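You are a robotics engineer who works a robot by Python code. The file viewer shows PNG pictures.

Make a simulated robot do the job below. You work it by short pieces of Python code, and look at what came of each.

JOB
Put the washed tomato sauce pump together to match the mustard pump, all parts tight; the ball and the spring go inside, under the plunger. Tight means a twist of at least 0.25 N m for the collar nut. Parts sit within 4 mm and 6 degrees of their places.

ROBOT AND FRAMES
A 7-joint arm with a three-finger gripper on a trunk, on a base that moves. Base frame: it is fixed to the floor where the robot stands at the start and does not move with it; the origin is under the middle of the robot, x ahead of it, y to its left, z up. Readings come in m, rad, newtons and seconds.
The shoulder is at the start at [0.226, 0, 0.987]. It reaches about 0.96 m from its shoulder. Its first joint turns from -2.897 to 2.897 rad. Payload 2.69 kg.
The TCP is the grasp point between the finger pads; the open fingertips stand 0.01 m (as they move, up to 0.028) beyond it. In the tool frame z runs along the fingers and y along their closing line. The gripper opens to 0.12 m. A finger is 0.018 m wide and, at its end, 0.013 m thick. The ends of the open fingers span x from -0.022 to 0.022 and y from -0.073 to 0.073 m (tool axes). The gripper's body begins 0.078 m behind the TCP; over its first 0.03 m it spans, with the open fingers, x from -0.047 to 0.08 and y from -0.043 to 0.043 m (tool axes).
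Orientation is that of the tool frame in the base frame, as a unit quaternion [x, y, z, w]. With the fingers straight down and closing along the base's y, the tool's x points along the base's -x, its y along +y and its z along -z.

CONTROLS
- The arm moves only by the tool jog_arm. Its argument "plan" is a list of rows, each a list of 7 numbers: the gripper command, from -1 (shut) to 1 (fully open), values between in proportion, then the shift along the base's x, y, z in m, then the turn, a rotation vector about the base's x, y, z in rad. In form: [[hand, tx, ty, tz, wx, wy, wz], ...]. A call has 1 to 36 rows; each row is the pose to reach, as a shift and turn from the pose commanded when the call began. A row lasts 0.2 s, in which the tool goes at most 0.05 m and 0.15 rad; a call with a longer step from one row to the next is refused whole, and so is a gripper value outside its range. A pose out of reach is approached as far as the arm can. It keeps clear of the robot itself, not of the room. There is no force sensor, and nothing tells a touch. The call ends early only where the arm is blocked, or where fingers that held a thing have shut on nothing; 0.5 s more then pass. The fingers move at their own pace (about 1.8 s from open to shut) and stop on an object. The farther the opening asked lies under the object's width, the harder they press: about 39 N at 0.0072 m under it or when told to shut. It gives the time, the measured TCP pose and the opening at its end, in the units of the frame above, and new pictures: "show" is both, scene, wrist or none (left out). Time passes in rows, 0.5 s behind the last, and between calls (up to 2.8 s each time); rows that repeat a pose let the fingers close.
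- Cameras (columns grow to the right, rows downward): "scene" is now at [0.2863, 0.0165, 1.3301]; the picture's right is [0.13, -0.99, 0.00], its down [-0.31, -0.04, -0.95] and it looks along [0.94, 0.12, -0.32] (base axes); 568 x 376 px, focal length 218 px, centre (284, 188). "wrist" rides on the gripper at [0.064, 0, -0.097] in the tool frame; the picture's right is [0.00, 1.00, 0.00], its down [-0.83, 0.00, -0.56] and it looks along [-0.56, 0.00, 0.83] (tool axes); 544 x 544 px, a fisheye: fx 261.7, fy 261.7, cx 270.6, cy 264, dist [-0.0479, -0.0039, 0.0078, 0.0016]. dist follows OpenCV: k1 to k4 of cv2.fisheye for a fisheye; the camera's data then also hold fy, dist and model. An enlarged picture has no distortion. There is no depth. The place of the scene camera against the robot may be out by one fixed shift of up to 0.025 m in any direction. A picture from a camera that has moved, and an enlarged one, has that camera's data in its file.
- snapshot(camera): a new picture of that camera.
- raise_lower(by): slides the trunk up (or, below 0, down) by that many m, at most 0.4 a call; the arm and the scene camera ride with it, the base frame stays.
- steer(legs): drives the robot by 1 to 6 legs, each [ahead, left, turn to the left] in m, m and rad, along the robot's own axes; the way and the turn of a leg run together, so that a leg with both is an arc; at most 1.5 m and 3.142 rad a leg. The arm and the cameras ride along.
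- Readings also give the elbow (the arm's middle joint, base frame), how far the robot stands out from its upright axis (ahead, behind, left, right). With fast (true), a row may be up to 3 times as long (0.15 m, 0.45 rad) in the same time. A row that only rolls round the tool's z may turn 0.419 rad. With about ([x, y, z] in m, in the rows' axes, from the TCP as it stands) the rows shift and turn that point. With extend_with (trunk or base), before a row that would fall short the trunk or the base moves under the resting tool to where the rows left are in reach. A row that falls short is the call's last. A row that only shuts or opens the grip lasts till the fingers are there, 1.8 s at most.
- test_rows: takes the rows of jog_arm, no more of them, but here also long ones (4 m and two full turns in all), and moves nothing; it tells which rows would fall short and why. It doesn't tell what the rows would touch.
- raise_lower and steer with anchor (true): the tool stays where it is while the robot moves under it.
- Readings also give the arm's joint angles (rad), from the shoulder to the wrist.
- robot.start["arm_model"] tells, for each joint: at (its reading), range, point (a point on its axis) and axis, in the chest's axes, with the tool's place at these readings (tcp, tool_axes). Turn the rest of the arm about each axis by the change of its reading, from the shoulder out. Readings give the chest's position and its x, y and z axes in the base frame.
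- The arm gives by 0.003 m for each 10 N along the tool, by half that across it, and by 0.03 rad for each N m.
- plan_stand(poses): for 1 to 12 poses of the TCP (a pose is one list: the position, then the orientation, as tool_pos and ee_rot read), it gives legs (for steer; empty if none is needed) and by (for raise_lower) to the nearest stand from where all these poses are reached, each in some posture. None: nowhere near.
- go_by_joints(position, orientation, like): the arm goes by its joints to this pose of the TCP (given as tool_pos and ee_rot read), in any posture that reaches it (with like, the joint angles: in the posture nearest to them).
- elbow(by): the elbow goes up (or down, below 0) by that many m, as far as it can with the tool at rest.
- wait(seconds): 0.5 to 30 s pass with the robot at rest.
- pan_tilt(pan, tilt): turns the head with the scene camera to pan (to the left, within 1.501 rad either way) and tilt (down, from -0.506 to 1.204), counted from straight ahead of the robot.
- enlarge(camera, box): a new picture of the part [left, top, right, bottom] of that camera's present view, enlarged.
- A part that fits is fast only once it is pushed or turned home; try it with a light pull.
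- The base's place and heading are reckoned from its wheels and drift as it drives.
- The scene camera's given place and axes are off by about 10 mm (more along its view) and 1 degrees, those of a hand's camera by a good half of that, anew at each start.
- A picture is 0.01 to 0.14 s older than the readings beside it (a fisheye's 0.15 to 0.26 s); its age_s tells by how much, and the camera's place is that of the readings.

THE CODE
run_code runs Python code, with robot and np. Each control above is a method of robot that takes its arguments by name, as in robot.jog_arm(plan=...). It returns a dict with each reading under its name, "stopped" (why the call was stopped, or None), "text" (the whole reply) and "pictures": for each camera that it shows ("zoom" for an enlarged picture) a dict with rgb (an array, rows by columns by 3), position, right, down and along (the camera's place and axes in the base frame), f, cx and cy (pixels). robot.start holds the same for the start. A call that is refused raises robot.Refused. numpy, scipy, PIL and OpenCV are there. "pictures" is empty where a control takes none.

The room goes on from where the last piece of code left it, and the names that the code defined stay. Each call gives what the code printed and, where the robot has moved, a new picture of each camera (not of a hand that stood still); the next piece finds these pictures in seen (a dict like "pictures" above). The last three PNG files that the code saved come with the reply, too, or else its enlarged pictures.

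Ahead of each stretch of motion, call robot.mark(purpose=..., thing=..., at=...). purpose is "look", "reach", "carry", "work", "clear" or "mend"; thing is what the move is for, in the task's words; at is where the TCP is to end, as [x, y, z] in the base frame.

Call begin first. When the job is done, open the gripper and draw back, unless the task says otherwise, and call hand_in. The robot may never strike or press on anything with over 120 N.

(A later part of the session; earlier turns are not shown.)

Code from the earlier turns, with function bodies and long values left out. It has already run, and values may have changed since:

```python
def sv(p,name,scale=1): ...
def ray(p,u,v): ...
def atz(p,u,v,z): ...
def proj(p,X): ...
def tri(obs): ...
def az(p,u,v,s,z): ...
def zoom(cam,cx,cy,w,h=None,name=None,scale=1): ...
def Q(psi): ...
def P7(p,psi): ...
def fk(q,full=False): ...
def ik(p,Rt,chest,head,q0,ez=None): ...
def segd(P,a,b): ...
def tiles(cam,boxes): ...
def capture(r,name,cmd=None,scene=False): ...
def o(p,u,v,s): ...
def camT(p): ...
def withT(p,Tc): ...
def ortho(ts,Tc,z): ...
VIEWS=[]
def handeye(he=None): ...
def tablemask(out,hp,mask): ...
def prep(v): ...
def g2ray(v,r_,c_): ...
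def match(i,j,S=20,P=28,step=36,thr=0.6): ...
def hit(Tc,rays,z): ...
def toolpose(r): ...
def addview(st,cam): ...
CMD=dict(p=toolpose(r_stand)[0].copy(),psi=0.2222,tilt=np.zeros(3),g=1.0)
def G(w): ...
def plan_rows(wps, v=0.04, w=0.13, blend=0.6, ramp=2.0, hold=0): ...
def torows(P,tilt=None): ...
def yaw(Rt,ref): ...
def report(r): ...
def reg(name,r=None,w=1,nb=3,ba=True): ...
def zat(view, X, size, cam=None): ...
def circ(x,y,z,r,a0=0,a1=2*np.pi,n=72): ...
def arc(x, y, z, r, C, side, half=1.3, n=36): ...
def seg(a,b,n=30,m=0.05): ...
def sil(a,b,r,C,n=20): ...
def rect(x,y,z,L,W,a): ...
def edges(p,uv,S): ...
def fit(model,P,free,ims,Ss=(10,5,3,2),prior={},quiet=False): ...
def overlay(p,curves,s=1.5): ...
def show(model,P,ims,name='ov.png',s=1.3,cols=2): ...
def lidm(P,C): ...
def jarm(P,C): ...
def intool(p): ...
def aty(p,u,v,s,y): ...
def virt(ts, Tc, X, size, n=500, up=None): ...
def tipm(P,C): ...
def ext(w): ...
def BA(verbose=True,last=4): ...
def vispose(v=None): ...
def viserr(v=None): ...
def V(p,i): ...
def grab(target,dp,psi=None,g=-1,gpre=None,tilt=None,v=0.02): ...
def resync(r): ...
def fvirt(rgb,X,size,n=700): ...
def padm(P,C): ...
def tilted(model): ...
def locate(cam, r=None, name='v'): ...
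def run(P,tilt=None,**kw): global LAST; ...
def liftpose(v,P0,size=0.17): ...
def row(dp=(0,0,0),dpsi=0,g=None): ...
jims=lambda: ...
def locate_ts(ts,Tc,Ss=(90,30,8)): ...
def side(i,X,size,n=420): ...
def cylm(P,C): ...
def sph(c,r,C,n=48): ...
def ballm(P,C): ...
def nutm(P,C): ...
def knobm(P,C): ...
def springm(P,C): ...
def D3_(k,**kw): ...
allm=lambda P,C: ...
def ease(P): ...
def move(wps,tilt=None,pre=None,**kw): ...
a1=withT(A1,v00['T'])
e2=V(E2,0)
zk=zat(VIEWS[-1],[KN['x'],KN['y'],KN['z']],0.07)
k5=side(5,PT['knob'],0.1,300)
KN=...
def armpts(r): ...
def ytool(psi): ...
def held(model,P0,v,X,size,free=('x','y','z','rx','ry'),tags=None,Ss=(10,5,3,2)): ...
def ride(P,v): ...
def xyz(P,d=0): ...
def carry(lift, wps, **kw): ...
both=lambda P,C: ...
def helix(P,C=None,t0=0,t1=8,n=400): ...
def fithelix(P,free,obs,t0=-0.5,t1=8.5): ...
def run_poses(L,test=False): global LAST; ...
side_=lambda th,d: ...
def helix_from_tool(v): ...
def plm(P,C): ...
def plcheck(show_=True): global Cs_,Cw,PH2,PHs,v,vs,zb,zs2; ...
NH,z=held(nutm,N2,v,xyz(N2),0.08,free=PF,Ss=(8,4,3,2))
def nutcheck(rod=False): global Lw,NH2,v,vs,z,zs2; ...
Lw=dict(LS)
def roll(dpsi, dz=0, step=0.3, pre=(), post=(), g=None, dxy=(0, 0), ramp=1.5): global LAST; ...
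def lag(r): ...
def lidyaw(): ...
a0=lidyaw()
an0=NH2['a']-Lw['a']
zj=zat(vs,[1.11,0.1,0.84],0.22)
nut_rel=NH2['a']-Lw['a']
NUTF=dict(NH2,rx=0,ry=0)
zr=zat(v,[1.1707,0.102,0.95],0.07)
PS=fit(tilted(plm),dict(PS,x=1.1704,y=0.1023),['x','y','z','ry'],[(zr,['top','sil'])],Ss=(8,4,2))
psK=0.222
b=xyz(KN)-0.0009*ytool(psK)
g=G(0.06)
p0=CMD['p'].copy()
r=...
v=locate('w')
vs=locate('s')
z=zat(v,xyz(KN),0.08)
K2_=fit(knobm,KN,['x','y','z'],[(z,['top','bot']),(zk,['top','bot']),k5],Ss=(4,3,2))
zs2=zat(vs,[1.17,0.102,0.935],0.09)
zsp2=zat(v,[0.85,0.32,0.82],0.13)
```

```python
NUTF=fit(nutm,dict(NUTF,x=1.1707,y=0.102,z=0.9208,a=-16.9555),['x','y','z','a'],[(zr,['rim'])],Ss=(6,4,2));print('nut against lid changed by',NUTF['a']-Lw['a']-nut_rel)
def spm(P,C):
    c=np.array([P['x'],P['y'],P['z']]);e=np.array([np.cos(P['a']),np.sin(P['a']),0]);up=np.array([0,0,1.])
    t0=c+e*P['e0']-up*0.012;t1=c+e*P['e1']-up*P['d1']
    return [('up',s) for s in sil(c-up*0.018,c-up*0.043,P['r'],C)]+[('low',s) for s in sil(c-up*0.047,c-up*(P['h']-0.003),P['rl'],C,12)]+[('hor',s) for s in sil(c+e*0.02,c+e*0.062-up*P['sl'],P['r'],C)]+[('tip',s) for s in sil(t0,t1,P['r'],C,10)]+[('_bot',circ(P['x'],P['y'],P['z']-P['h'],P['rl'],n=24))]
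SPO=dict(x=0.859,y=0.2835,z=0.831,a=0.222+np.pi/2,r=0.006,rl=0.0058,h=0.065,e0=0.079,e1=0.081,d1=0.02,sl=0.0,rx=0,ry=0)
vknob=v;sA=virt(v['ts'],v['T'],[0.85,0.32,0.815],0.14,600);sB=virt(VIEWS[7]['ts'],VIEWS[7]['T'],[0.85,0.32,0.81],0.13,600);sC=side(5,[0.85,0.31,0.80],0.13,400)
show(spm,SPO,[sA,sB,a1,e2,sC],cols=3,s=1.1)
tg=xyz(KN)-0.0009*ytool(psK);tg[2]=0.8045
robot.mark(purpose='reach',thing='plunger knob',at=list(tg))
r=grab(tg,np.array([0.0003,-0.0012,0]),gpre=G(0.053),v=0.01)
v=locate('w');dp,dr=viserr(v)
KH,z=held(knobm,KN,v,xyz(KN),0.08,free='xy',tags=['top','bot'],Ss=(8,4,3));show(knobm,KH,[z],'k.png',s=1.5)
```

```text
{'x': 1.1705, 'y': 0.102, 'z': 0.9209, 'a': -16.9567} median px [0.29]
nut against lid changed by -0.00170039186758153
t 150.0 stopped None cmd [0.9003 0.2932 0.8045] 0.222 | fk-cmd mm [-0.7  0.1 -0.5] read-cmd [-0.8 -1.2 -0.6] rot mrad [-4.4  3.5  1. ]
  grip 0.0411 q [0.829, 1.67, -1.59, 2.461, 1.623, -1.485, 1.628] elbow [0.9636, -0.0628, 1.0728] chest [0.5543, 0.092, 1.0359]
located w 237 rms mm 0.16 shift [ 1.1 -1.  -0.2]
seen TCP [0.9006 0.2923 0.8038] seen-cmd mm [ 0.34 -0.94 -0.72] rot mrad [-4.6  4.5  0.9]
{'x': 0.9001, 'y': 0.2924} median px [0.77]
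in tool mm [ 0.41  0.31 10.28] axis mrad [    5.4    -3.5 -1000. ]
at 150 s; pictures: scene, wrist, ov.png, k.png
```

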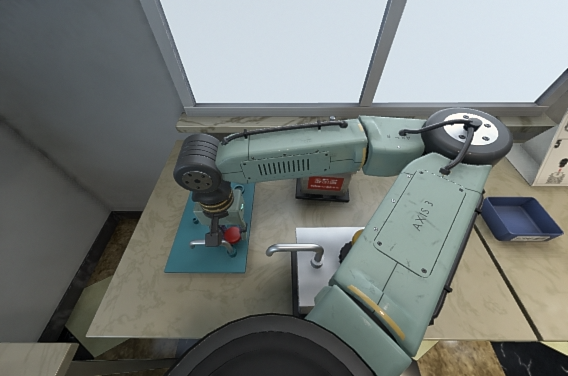

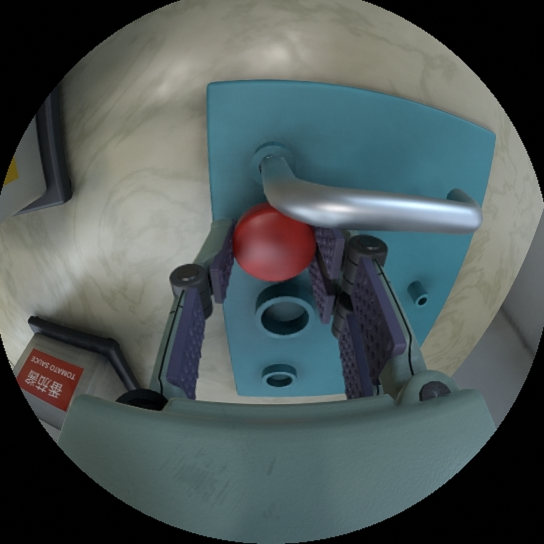

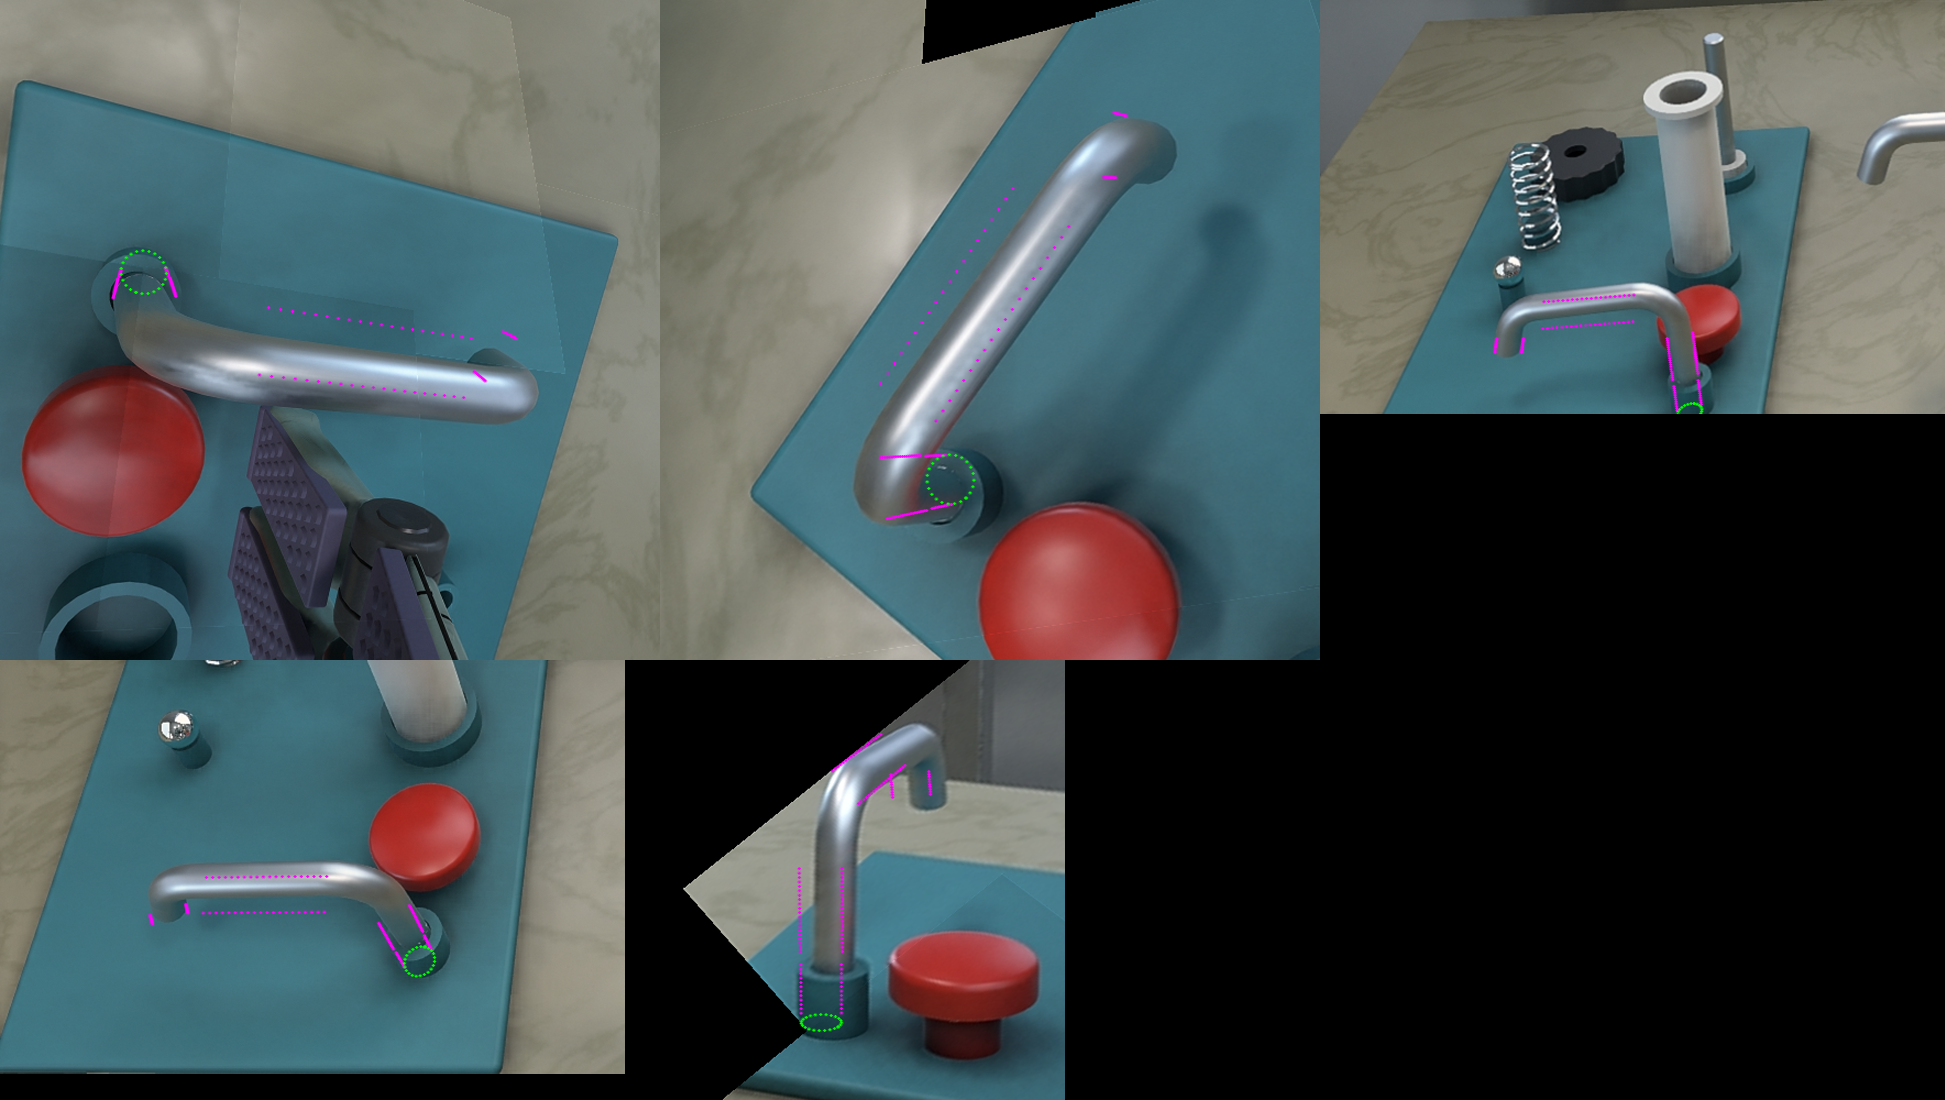

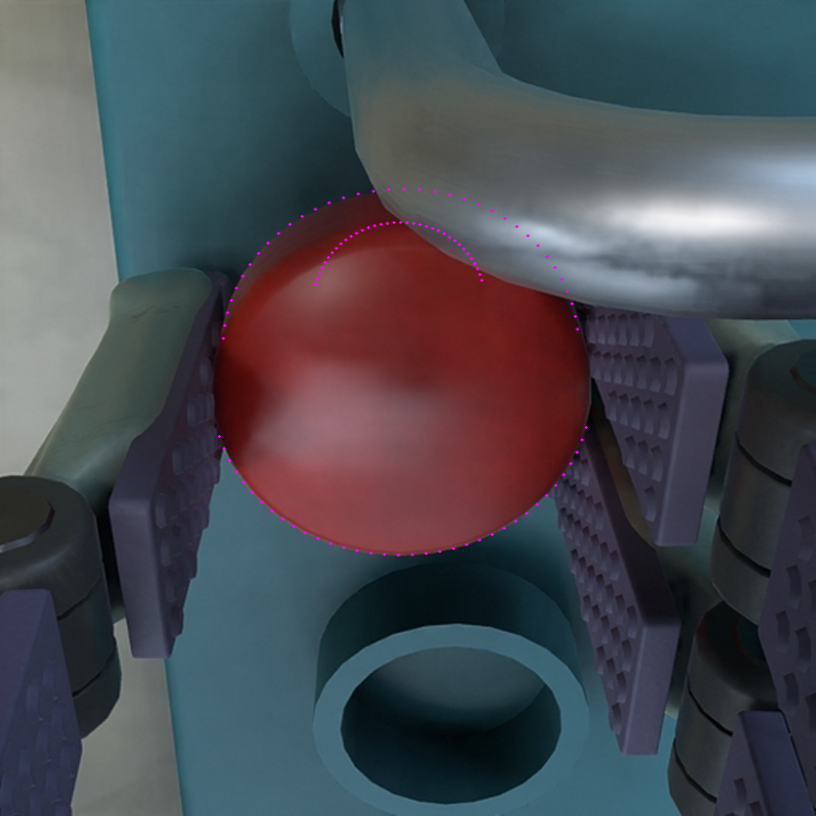

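```python
ps=-0.65;t=np.array([1.1701,0.1019,0])-Q(ps).apply(KH['_t']*[1,1,0])
robot.mark(purpose='carry',thing='plunger knob',at=[t[0],t[1],0.992])
p0=CMD['p'].copy();m=p0+(t-p0)*0.5
r=carry([0.002,0.006],[([p0[0]+0.003,p0[1],0.90],psK,-1),([m[0],m[1],1.02],-0.25,-1),([t[0],t[1],1.028],ps,-1),([t[0],t[1],1.0075],ps,-1)],v=0.028,w=0.1,ramp=3)
def knobcheck(rod=True):
    global v,vs,KH2,KS,z,zs2,PSs
    v=locate('w');viserr(v);vs=locate('s');P0=ride(KH,v)
    KH2,z=held(knobm,P0,v,xyz(P0,0.015),0.075,free='xy',tags=['top','bot'],Ss=(8,4,3))
    zs2=zat(vs,[1.170,0.102,0.96],0.08)
    KS=fit(tilted(knobm2),KH2,['y','z'],[(zs2,['hub','hs','bot'])],Ss=(5,3,2))
    PSs=fit(tilted(rodm),PS,['y'],[zs2],Ss=(4,3,2))
    print('hub foot: wrist',xyz(KH2,0.0276),'scene',xyz(KS,0.0276),'rod',xyz(PSs))
    show(lambda P,C:tilted(knobm2)(KS,C)+tilted(rodm)(PSs,C)+tilted(plm)(PSs,C)[:1]+nutm(NUTF,C),None,[z,zs2],s=1.6)
def knobm2(P,C): return knobm(P,C)+[('hs',s) for s in sil([P['x'],P['y'],P['z']-P['h']+0.004],[P['x'],P['y'],P['z']-P['h']+0.0005],P['rh'],C,6)]
def rodm(P,C): return [('s',s) for s in sil([P['x'],P['y'],0.946],[P['x'],P['y'],0.925],P['r'],C,25)]
knobcheck();sv(zs2,'s.png',2)
```

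```text
t 154.9 stopped None cmd [1.1702 0.1014 1.0075] -0.65 | fk-cmd mm [-0.2  0.2  0.2] read-cmd [ 0.4 -0.4  0.6] rot mrad [1.  4.8 3.5]
  grip 0.0411 q [1.075, 1.859, -1.316, 1.566, 1.871, -1.819, 1.435] elbow [0.9044, -0.1191, 1.1474] chest [0.5543, 0.092, 1.0357]
located w 1035 rms mm 0.16 shift [-0.8 -0.6  2.1]
seen TCP [1.1691 0.1012 1.0097] seen-cmd mm [-1.19 -0.21  2.2 ] rot mrad [1.9 6.6 4.3]
located s 404 rms mm 0.11 shift [ 0.  -0.  -0.6]
{'x': 1.1688, 'y': 0.1016} median px [0.95]
in tool mm [ 0.4   0.19 10.28] axis mrad [    5.4    -3.5 -1000. ]
{'y': 0.1017, 'z': 0.9979} median px [0.29]
{'y': 0.1021} median px [0.61]
hub foot: wrist [1.1688 0.1017 0.9718] scene [1.1688 0.1017 0.9703] rod [1.1701 0.1021 0.9652]
at 155 s; pictures: scene, wrist, ov.png, s.png
```

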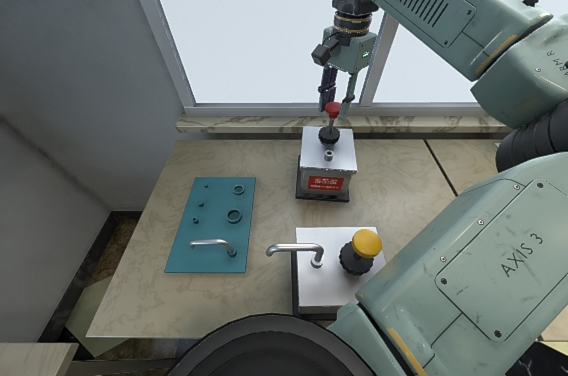

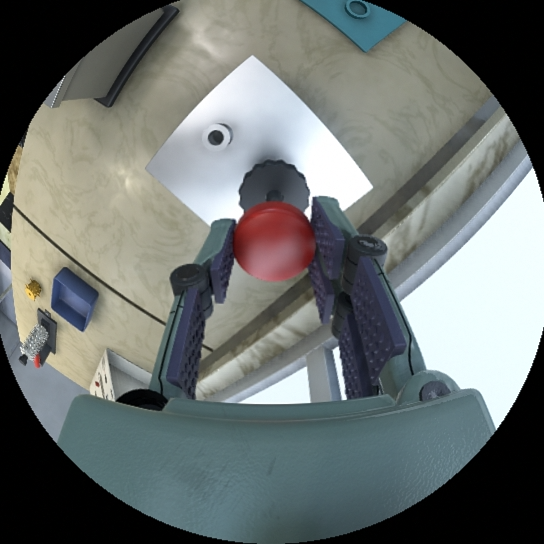

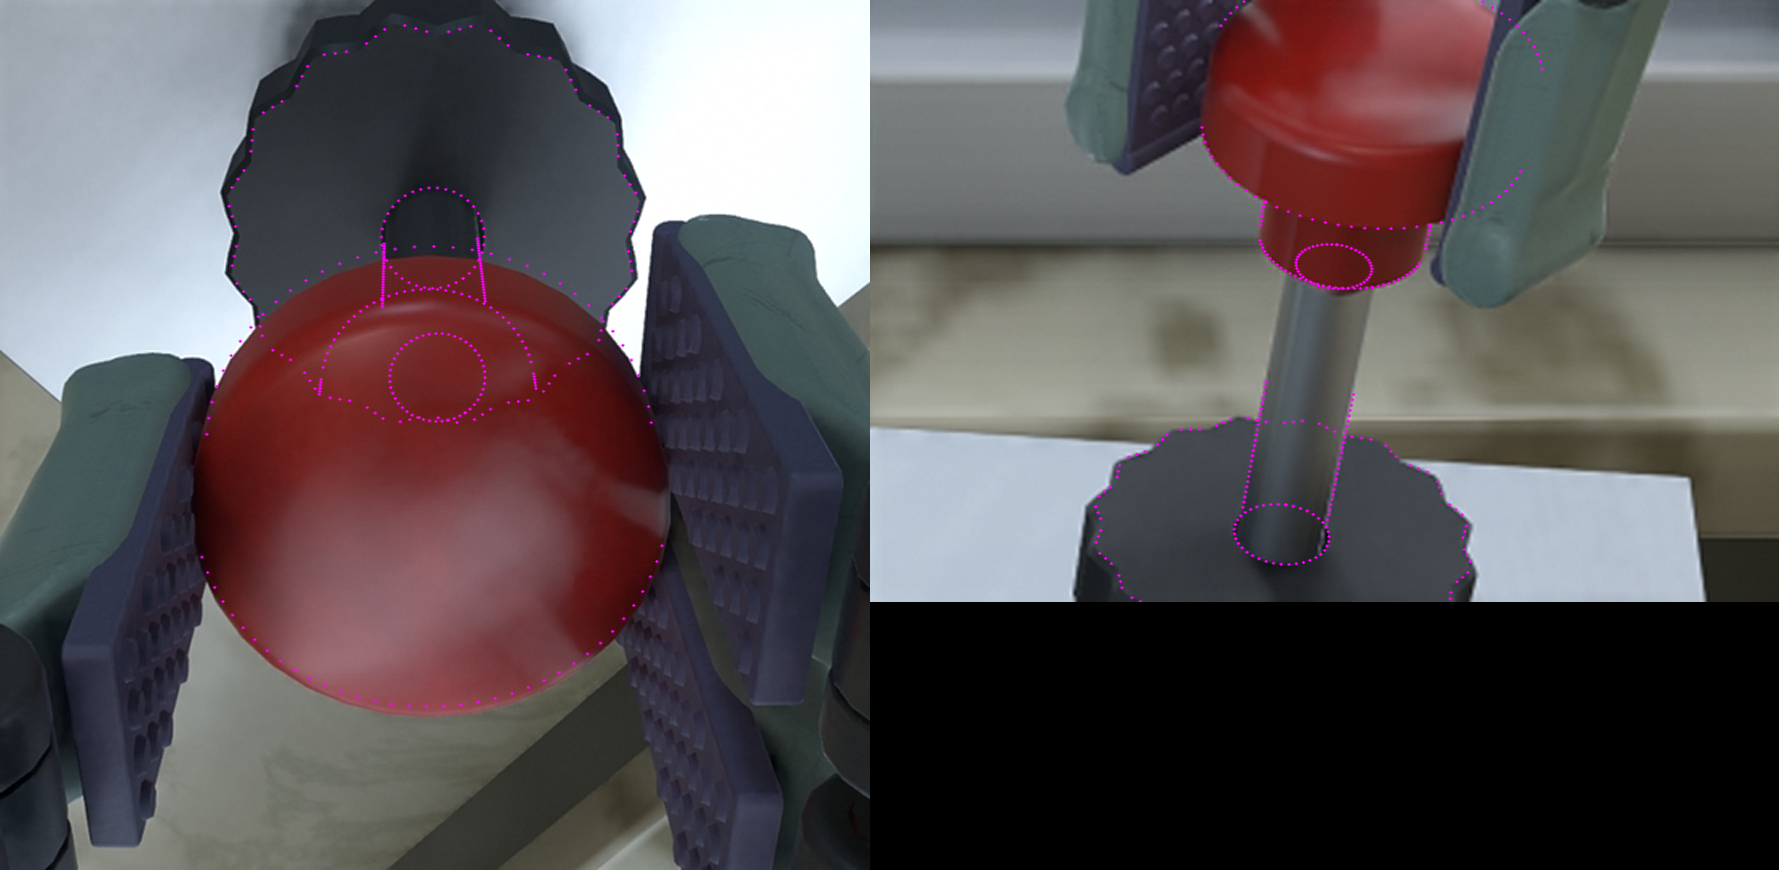

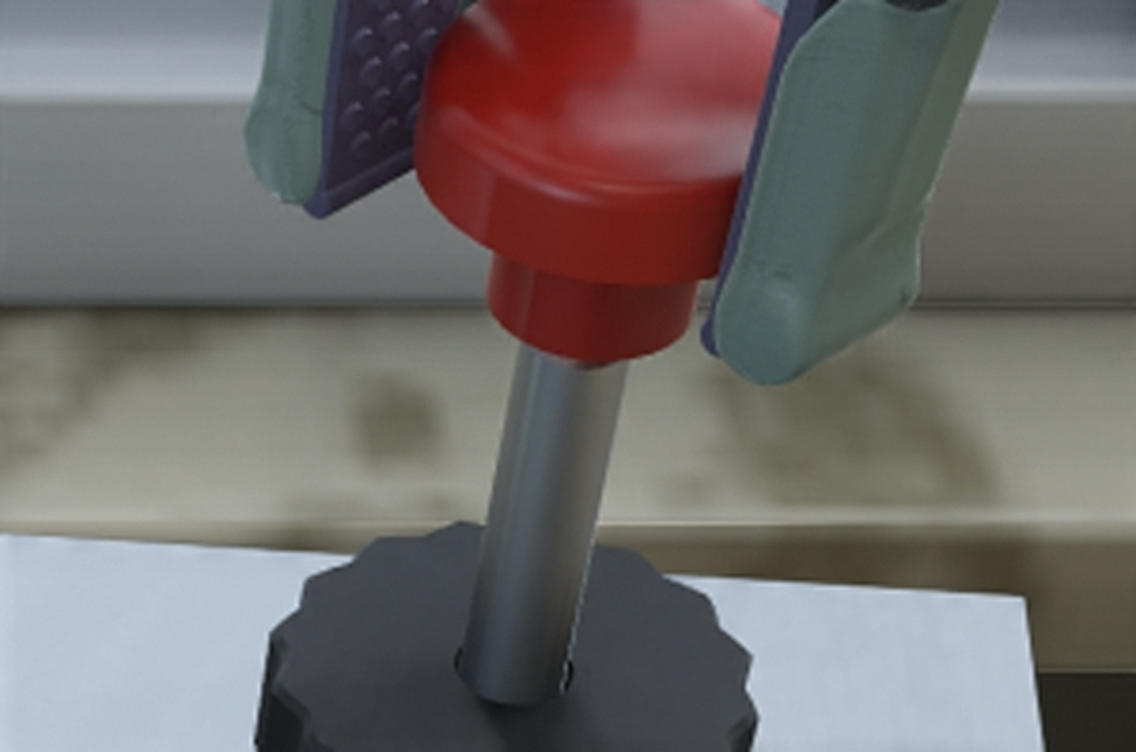

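```python
PS.update(y=0.1021,z=0.966)
r=run([row((0.0007,0.0003,-0.0018)),row((0.0008,0.0003,-0.002))])
knobcheck();Nw=fit(nutm,NUTF,['x','y'],[(z,['rim'])],Ss=(3,2))
```

```text
t 155.4 stopped None cmd [1.171  0.1017 1.0055] -0.65 | fk-cmd mm [-1.1 -0.8 -0.2] read-cmd [ 0.2 -0.2 -0.3] rot mrad [1.7 6.2 2.2]
  grip 0.0411 q [1.077, 1.855, -1.318, 1.569, 1.869, -1.817, 1.436] elbow [0.9034, -0.1204, 1.1441] chest [0.5543, 0.092, 1.0357]
located w 1026 rms mm 0.16 shift [-0.2  0.4  1.4]
seen TCP [1.17   0.1015 1.0068] seen-cmd mm [-1.08 -0.16  1.29] rot mrad [2.3 4.6 4.9]
located s 407 rms mm 0.09 shift [ 0.  -0.  -0.6]
{'x': 1.1697, 'y': 0.102} median px [0.97]
in tool mm [ 0.4   0.19 10.28] axis mrad [    5.4    -3.5 -1000. ]
{'y': 0.1019, 'z': 0.9953} median px [0.32]
{'y': 0.1021} median px [0.63]
hub foot: wrist [1.1698 0.102  0.9689] scene [1.1698 0.1019 0.9677] rod [1.1701 0.1021 0.966 ]
{'x': 1.1706, 'y': 0.1019} median px [0.31]
at 155 s; pictures: scene, wrist, ov.png
```

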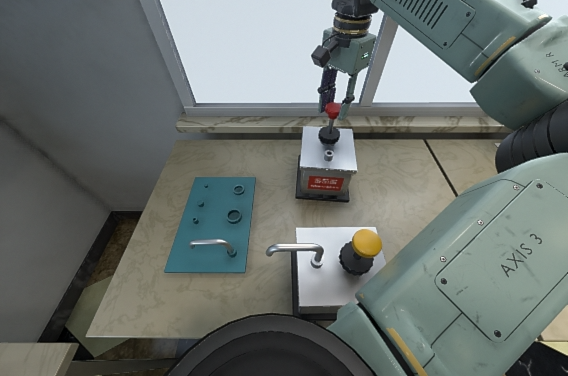

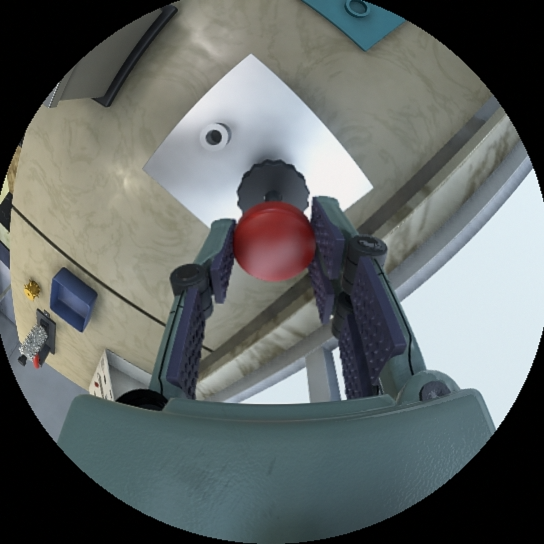

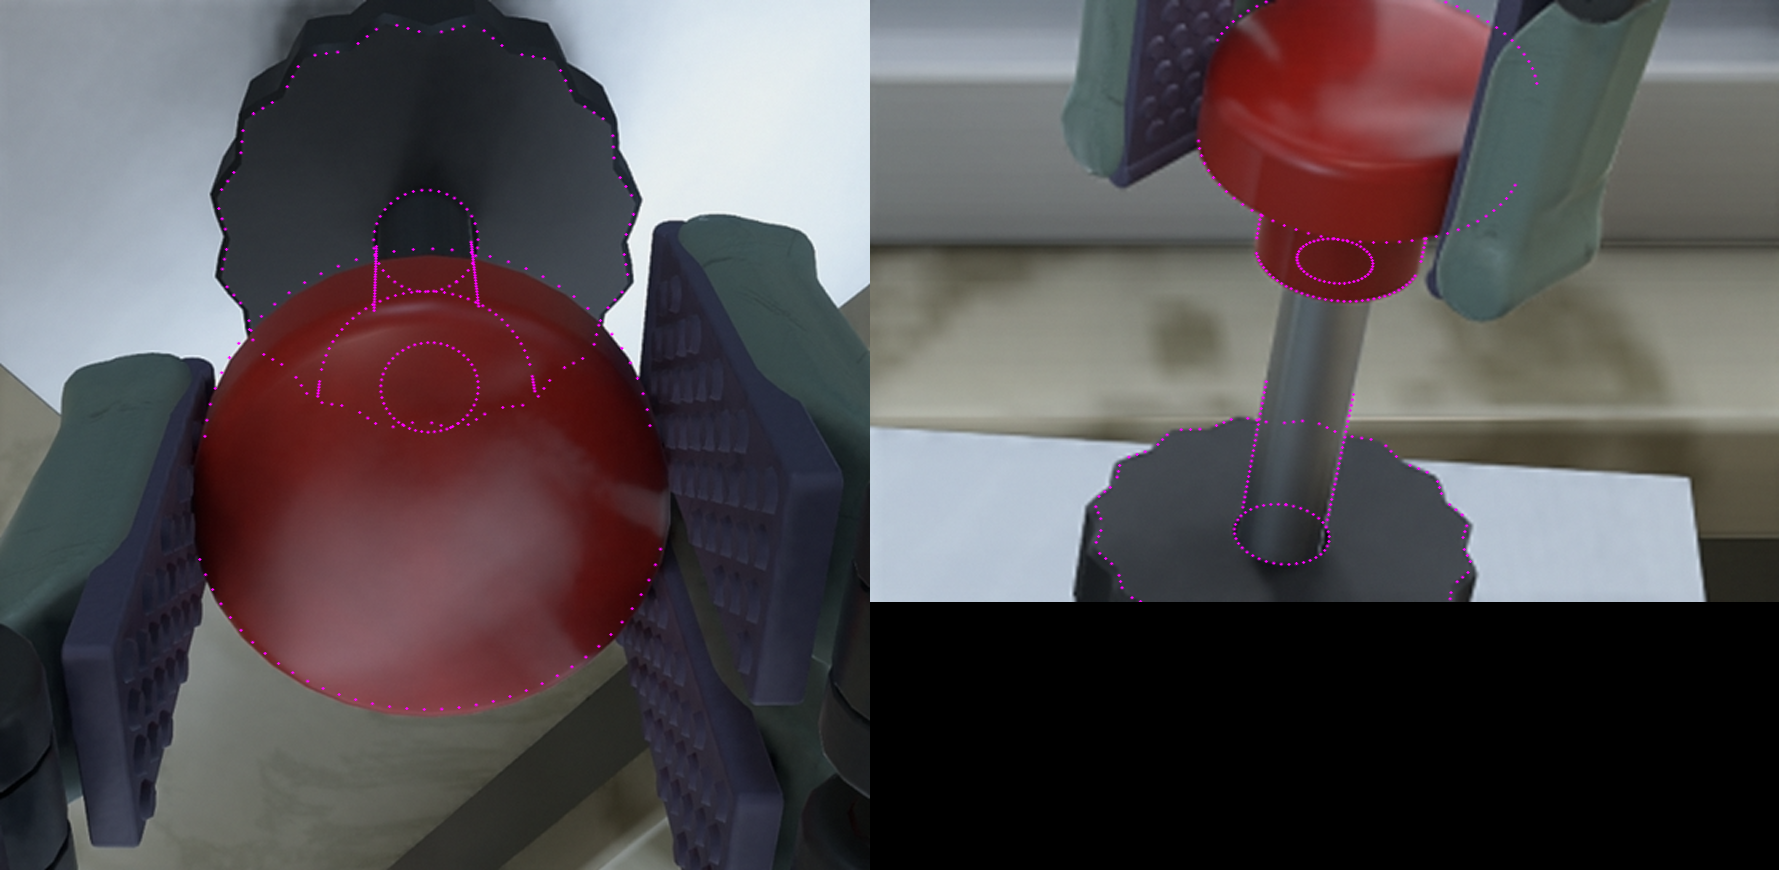

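```python
robot.mark(purpose='work',thing='plunger knob',at=[1.1704,0.1017,0.992])
r=run([row((0.0001,0.0001,-0.002)),row((0.0001,0.0001,-0.005)),row((0.0001,0.0001,-0.0078)),row((0.0001,0.0001,-0.008))])
knobcheck()
```

```text
t 156.3 stopped None cmd [1.1711 0.1018 0.9975] -0.65 | fk-cmd mm [-0.6  0.   0.1] read-cmd [-0.2  0.7  0.2] rot mrad [0.6 4.9 3.7]
  grip 0.0411 q [1.077, 1.843, -1.325, 1.58, 1.857, -1.808, 1.44] elbow [0.9029, -0.1199, 1.14] chest [0.5543, 0.092, 1.0357]
located w 1015 rms mm 0.16 shift [ 0.4 -0.5  2.1]
seen TCP [1.1711 0.1016 0.9996] seen-cmd mm [-0.08 -0.19  2.09] rot mrad [2.4 4.7 4.6]
located s 403 rms mm 0.1 shift [ 0.1 -0.  -0.6]
{'x': 1.1708, 'y': 0.102} median px [0.97]
in tool mm [ 0.42  0.18 10.28] axis mrad [    5.4    -3.5 -1000. ]
{'y': 0.1018, 'z': 0.9868} median px [0.29]
{'y': 0.102} median px [0.55]
hub foot: wrist [1.1708 0.1021 0.9617] scene [1.1708 0.1019 0.9592] rod [1.1701 0.102  0.966 ]
at 156 s; pictures: scene, wrist, ov.png
```

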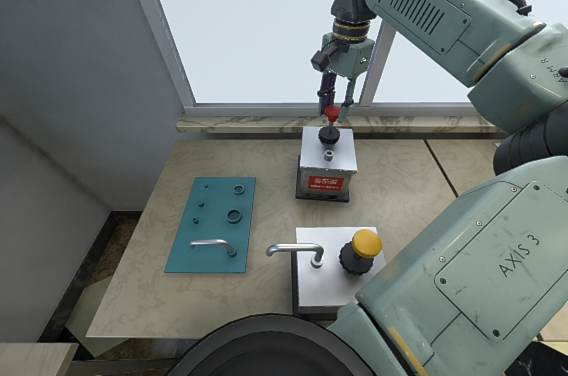

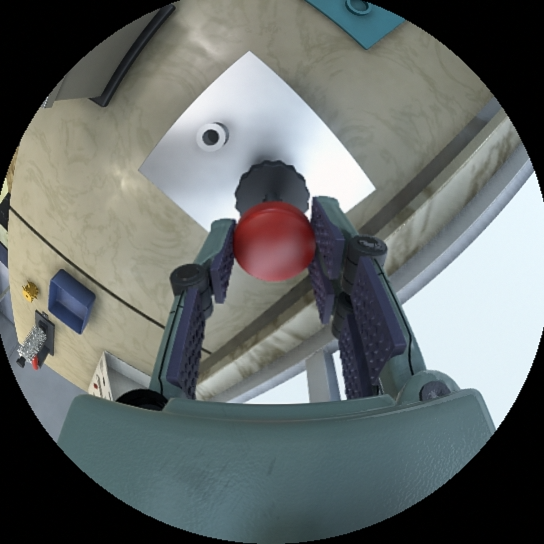

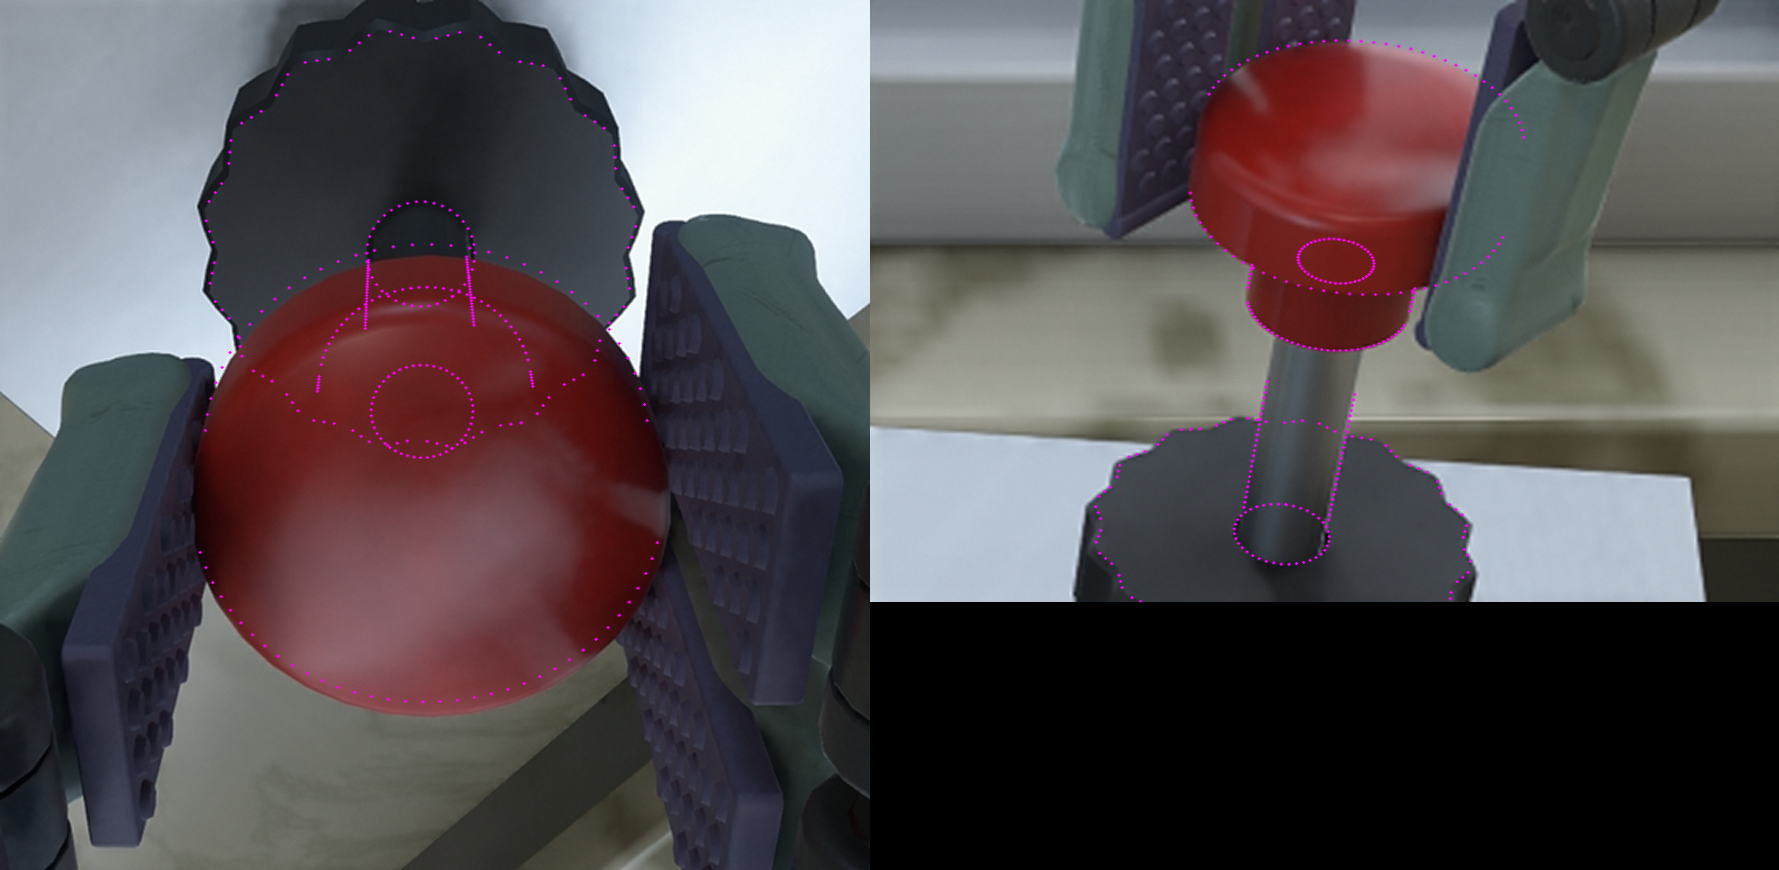

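```python
r=run([row((0,0,-0.003)),row((-0.0001,0,-0.007)),row((-0.0002,0,-0.0105)),row((-0.0002,0,-0.0123)),row((-0.0002,0,-0.0125))])
def knobcheck(rod=True):
    global v,vs,KH2,KS,z,zs2,PSs
    v=locate('w');viserr(v);vs=locate('s');P0=ride(KH,v)
    KH2,z=held(knobm,P0,v,xyz(P0,0.015),0.075,free='xy',tags=['top','bot'],Ss=(12,6,3))
    zs2=zat(vs,[1.170,0.102,0.955],0.09)
    KS=fit(tilted(knobm2),KH2,['y','z'],[(zs2,['hub','hs','bot'])],Ss=(6,3,2))
    print('hub foot: wrist',xyz(KH2,0.0276),'scene',xyz(KS,0.0276))
    show(lambda P,C:tilted(knobm2)(KS,C)+nutm(NUTF,C),None,[z,zs2],s=1.6)
knobcheck()
```

```text
t 157.5 stopped None cmd [1.1709 0.1018 0.985 ] -0.65 | fk-cmd mm [-0.2  0.1  6.3] read-cmd [-1.6 -0.5  6.8] rot mrad [-0.4  3.7  2.4]
  grip 0.0411 q [1.079, 1.833, -1.33, 1.59, 1.847, -1.801, 1.445] elbow [0.9005, -0.1221, 1.1369] chest [0.5539, 0.0938, 1.0358]
located w 998 rms mm 0.17 shift [-1.3 -0.1  0.1]
seen TCP [1.1697 0.102  0.9915] seen-cmd mm [-1.22  0.22  6.45] rot mrad [0.9 1.5 4.9]
located s 409 rms mm 0.11 shift [-1.3 -0.1 -0.1]
{'x': 1.1695, 'y': 0.1024} median px [0.94]
in tool mm [ 0.42  0.2  10.28] axis mrad [    5.4    -3.5 -1000. ]
{'y': 0.1023, 'z': 0.9818} median px [0.25]
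hub foot: wrist [1.1696 0.1025 0.9536] scene [1.1696 0.1023 0.9542]
at 158 s; pictures: scene, wrist, ov.png
```

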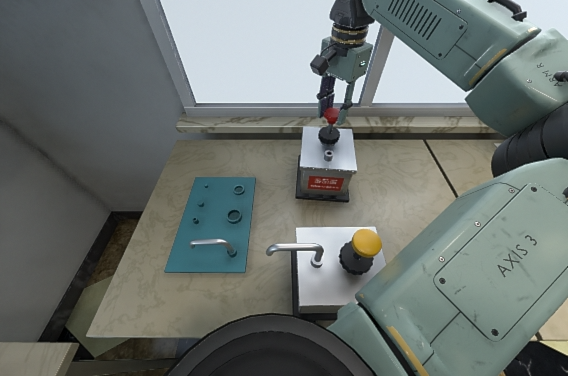

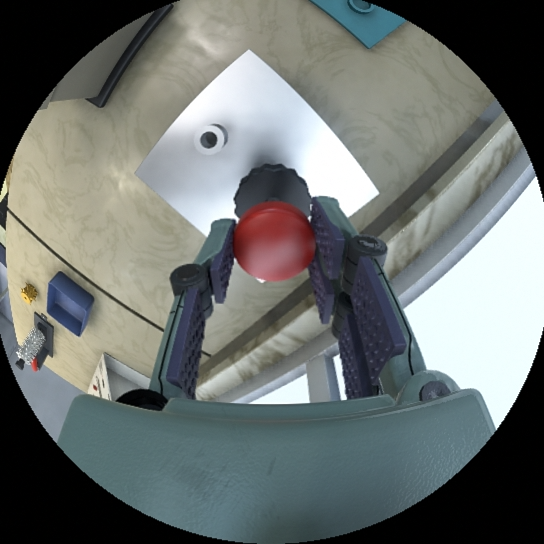

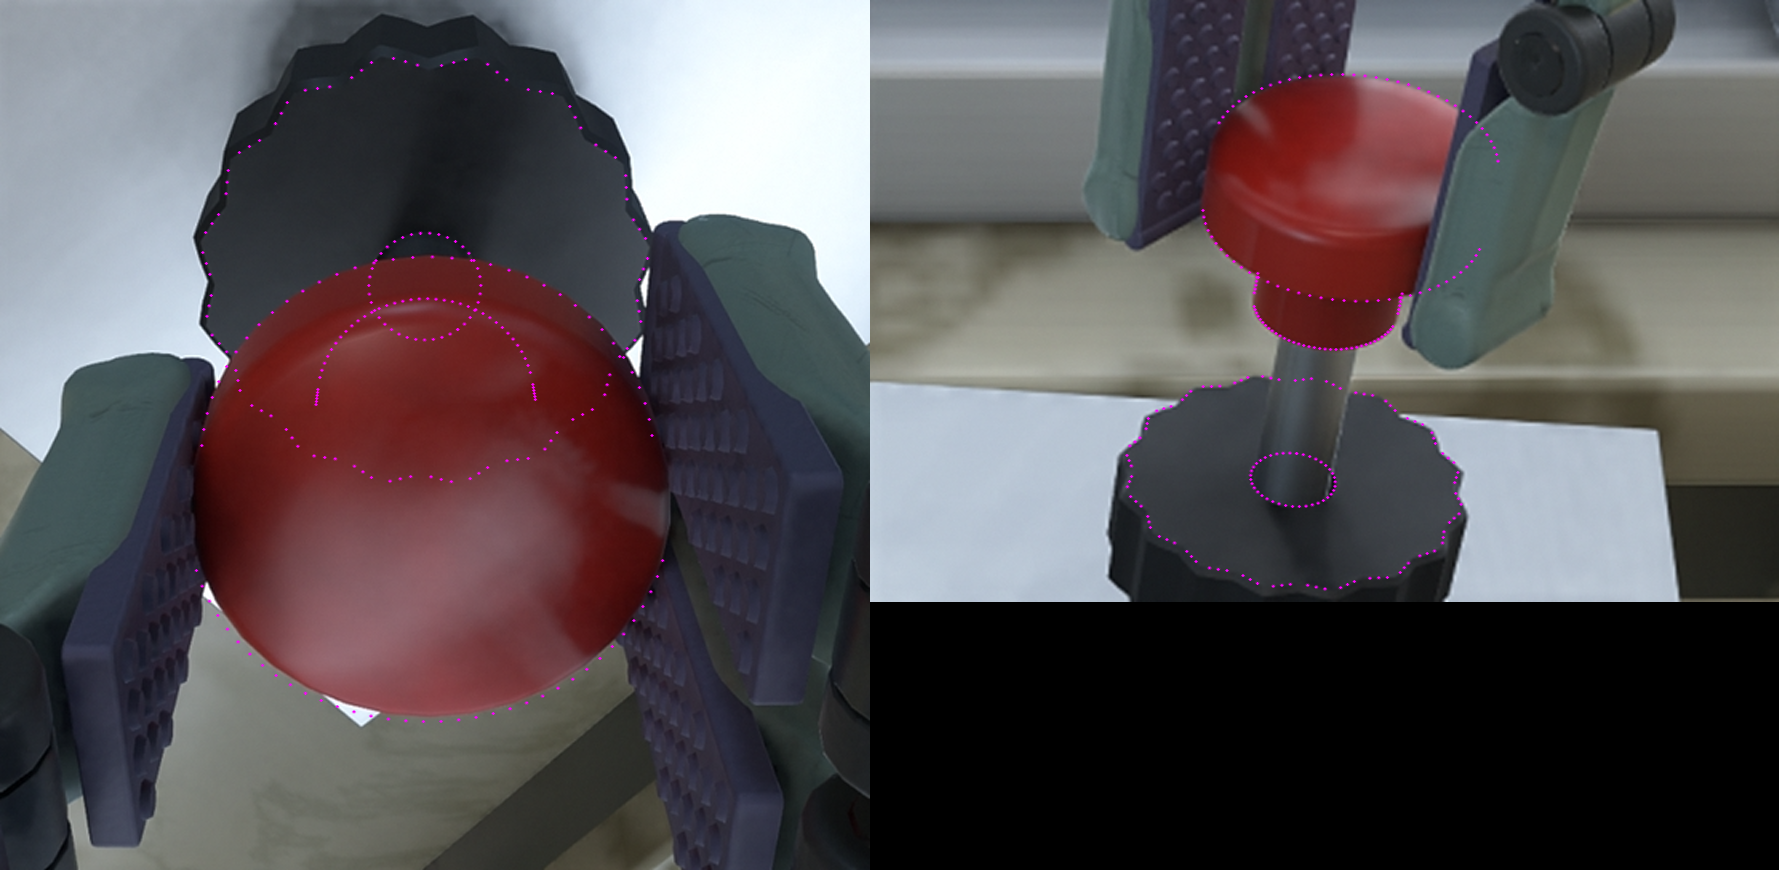

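```python
p0=CMD['p'].copy()
robot.mark(purpose='work',thing='plunger knob',at=[p0[0],p0[1],1.012])
r=move([([p0[0],p0[1],1.013],ps,-1)],v=0.008)
knobcheck();sv(zs2,'s.png',2)
```

```text
t 159.1 stopped None cmd [1.1709 0.1018 1.013 ] -0.65 | fk-cmd mm [-1.  -0.3 -0.3] read-cmd [-1.5  0.3  2.2] rot mrad [-1.7  3.3  2.1]
  grip 0.0411 q [1.073, 1.866, -1.311, 1.56, 1.874, -1.826, 1.435] elbow [0.9046, -0.1221, 1.1474] chest [0.554, 0.0928, 1.0359]
located w 1038 rms mm 0.16 shift [ 0.  -0.1 -0.9]
seen TCP [1.1702 0.1018 1.0118] seen-cmd mm [-0.76 -0.02 -1.25] rot mrad [0.7 2.2 5.3]
located s 402 rms mm 0.13 shift [ 0.  -0.  -0.1]
{'x': 1.17, 'y': 0.1022} median px [0.95]
in tool mm [ 0.37  0.21 10.28] axis mrad [    5.4    -3.5 -1000. ]
{'y': 0.1019, 'z': 1.0029} median px [0.36]
hub foot: wrist [1.1701 0.1022 0.9739] scene [1.1701 0.1019 0.9753]
at 159 s; pictures: scene, wrist, ov.png, s.png
```

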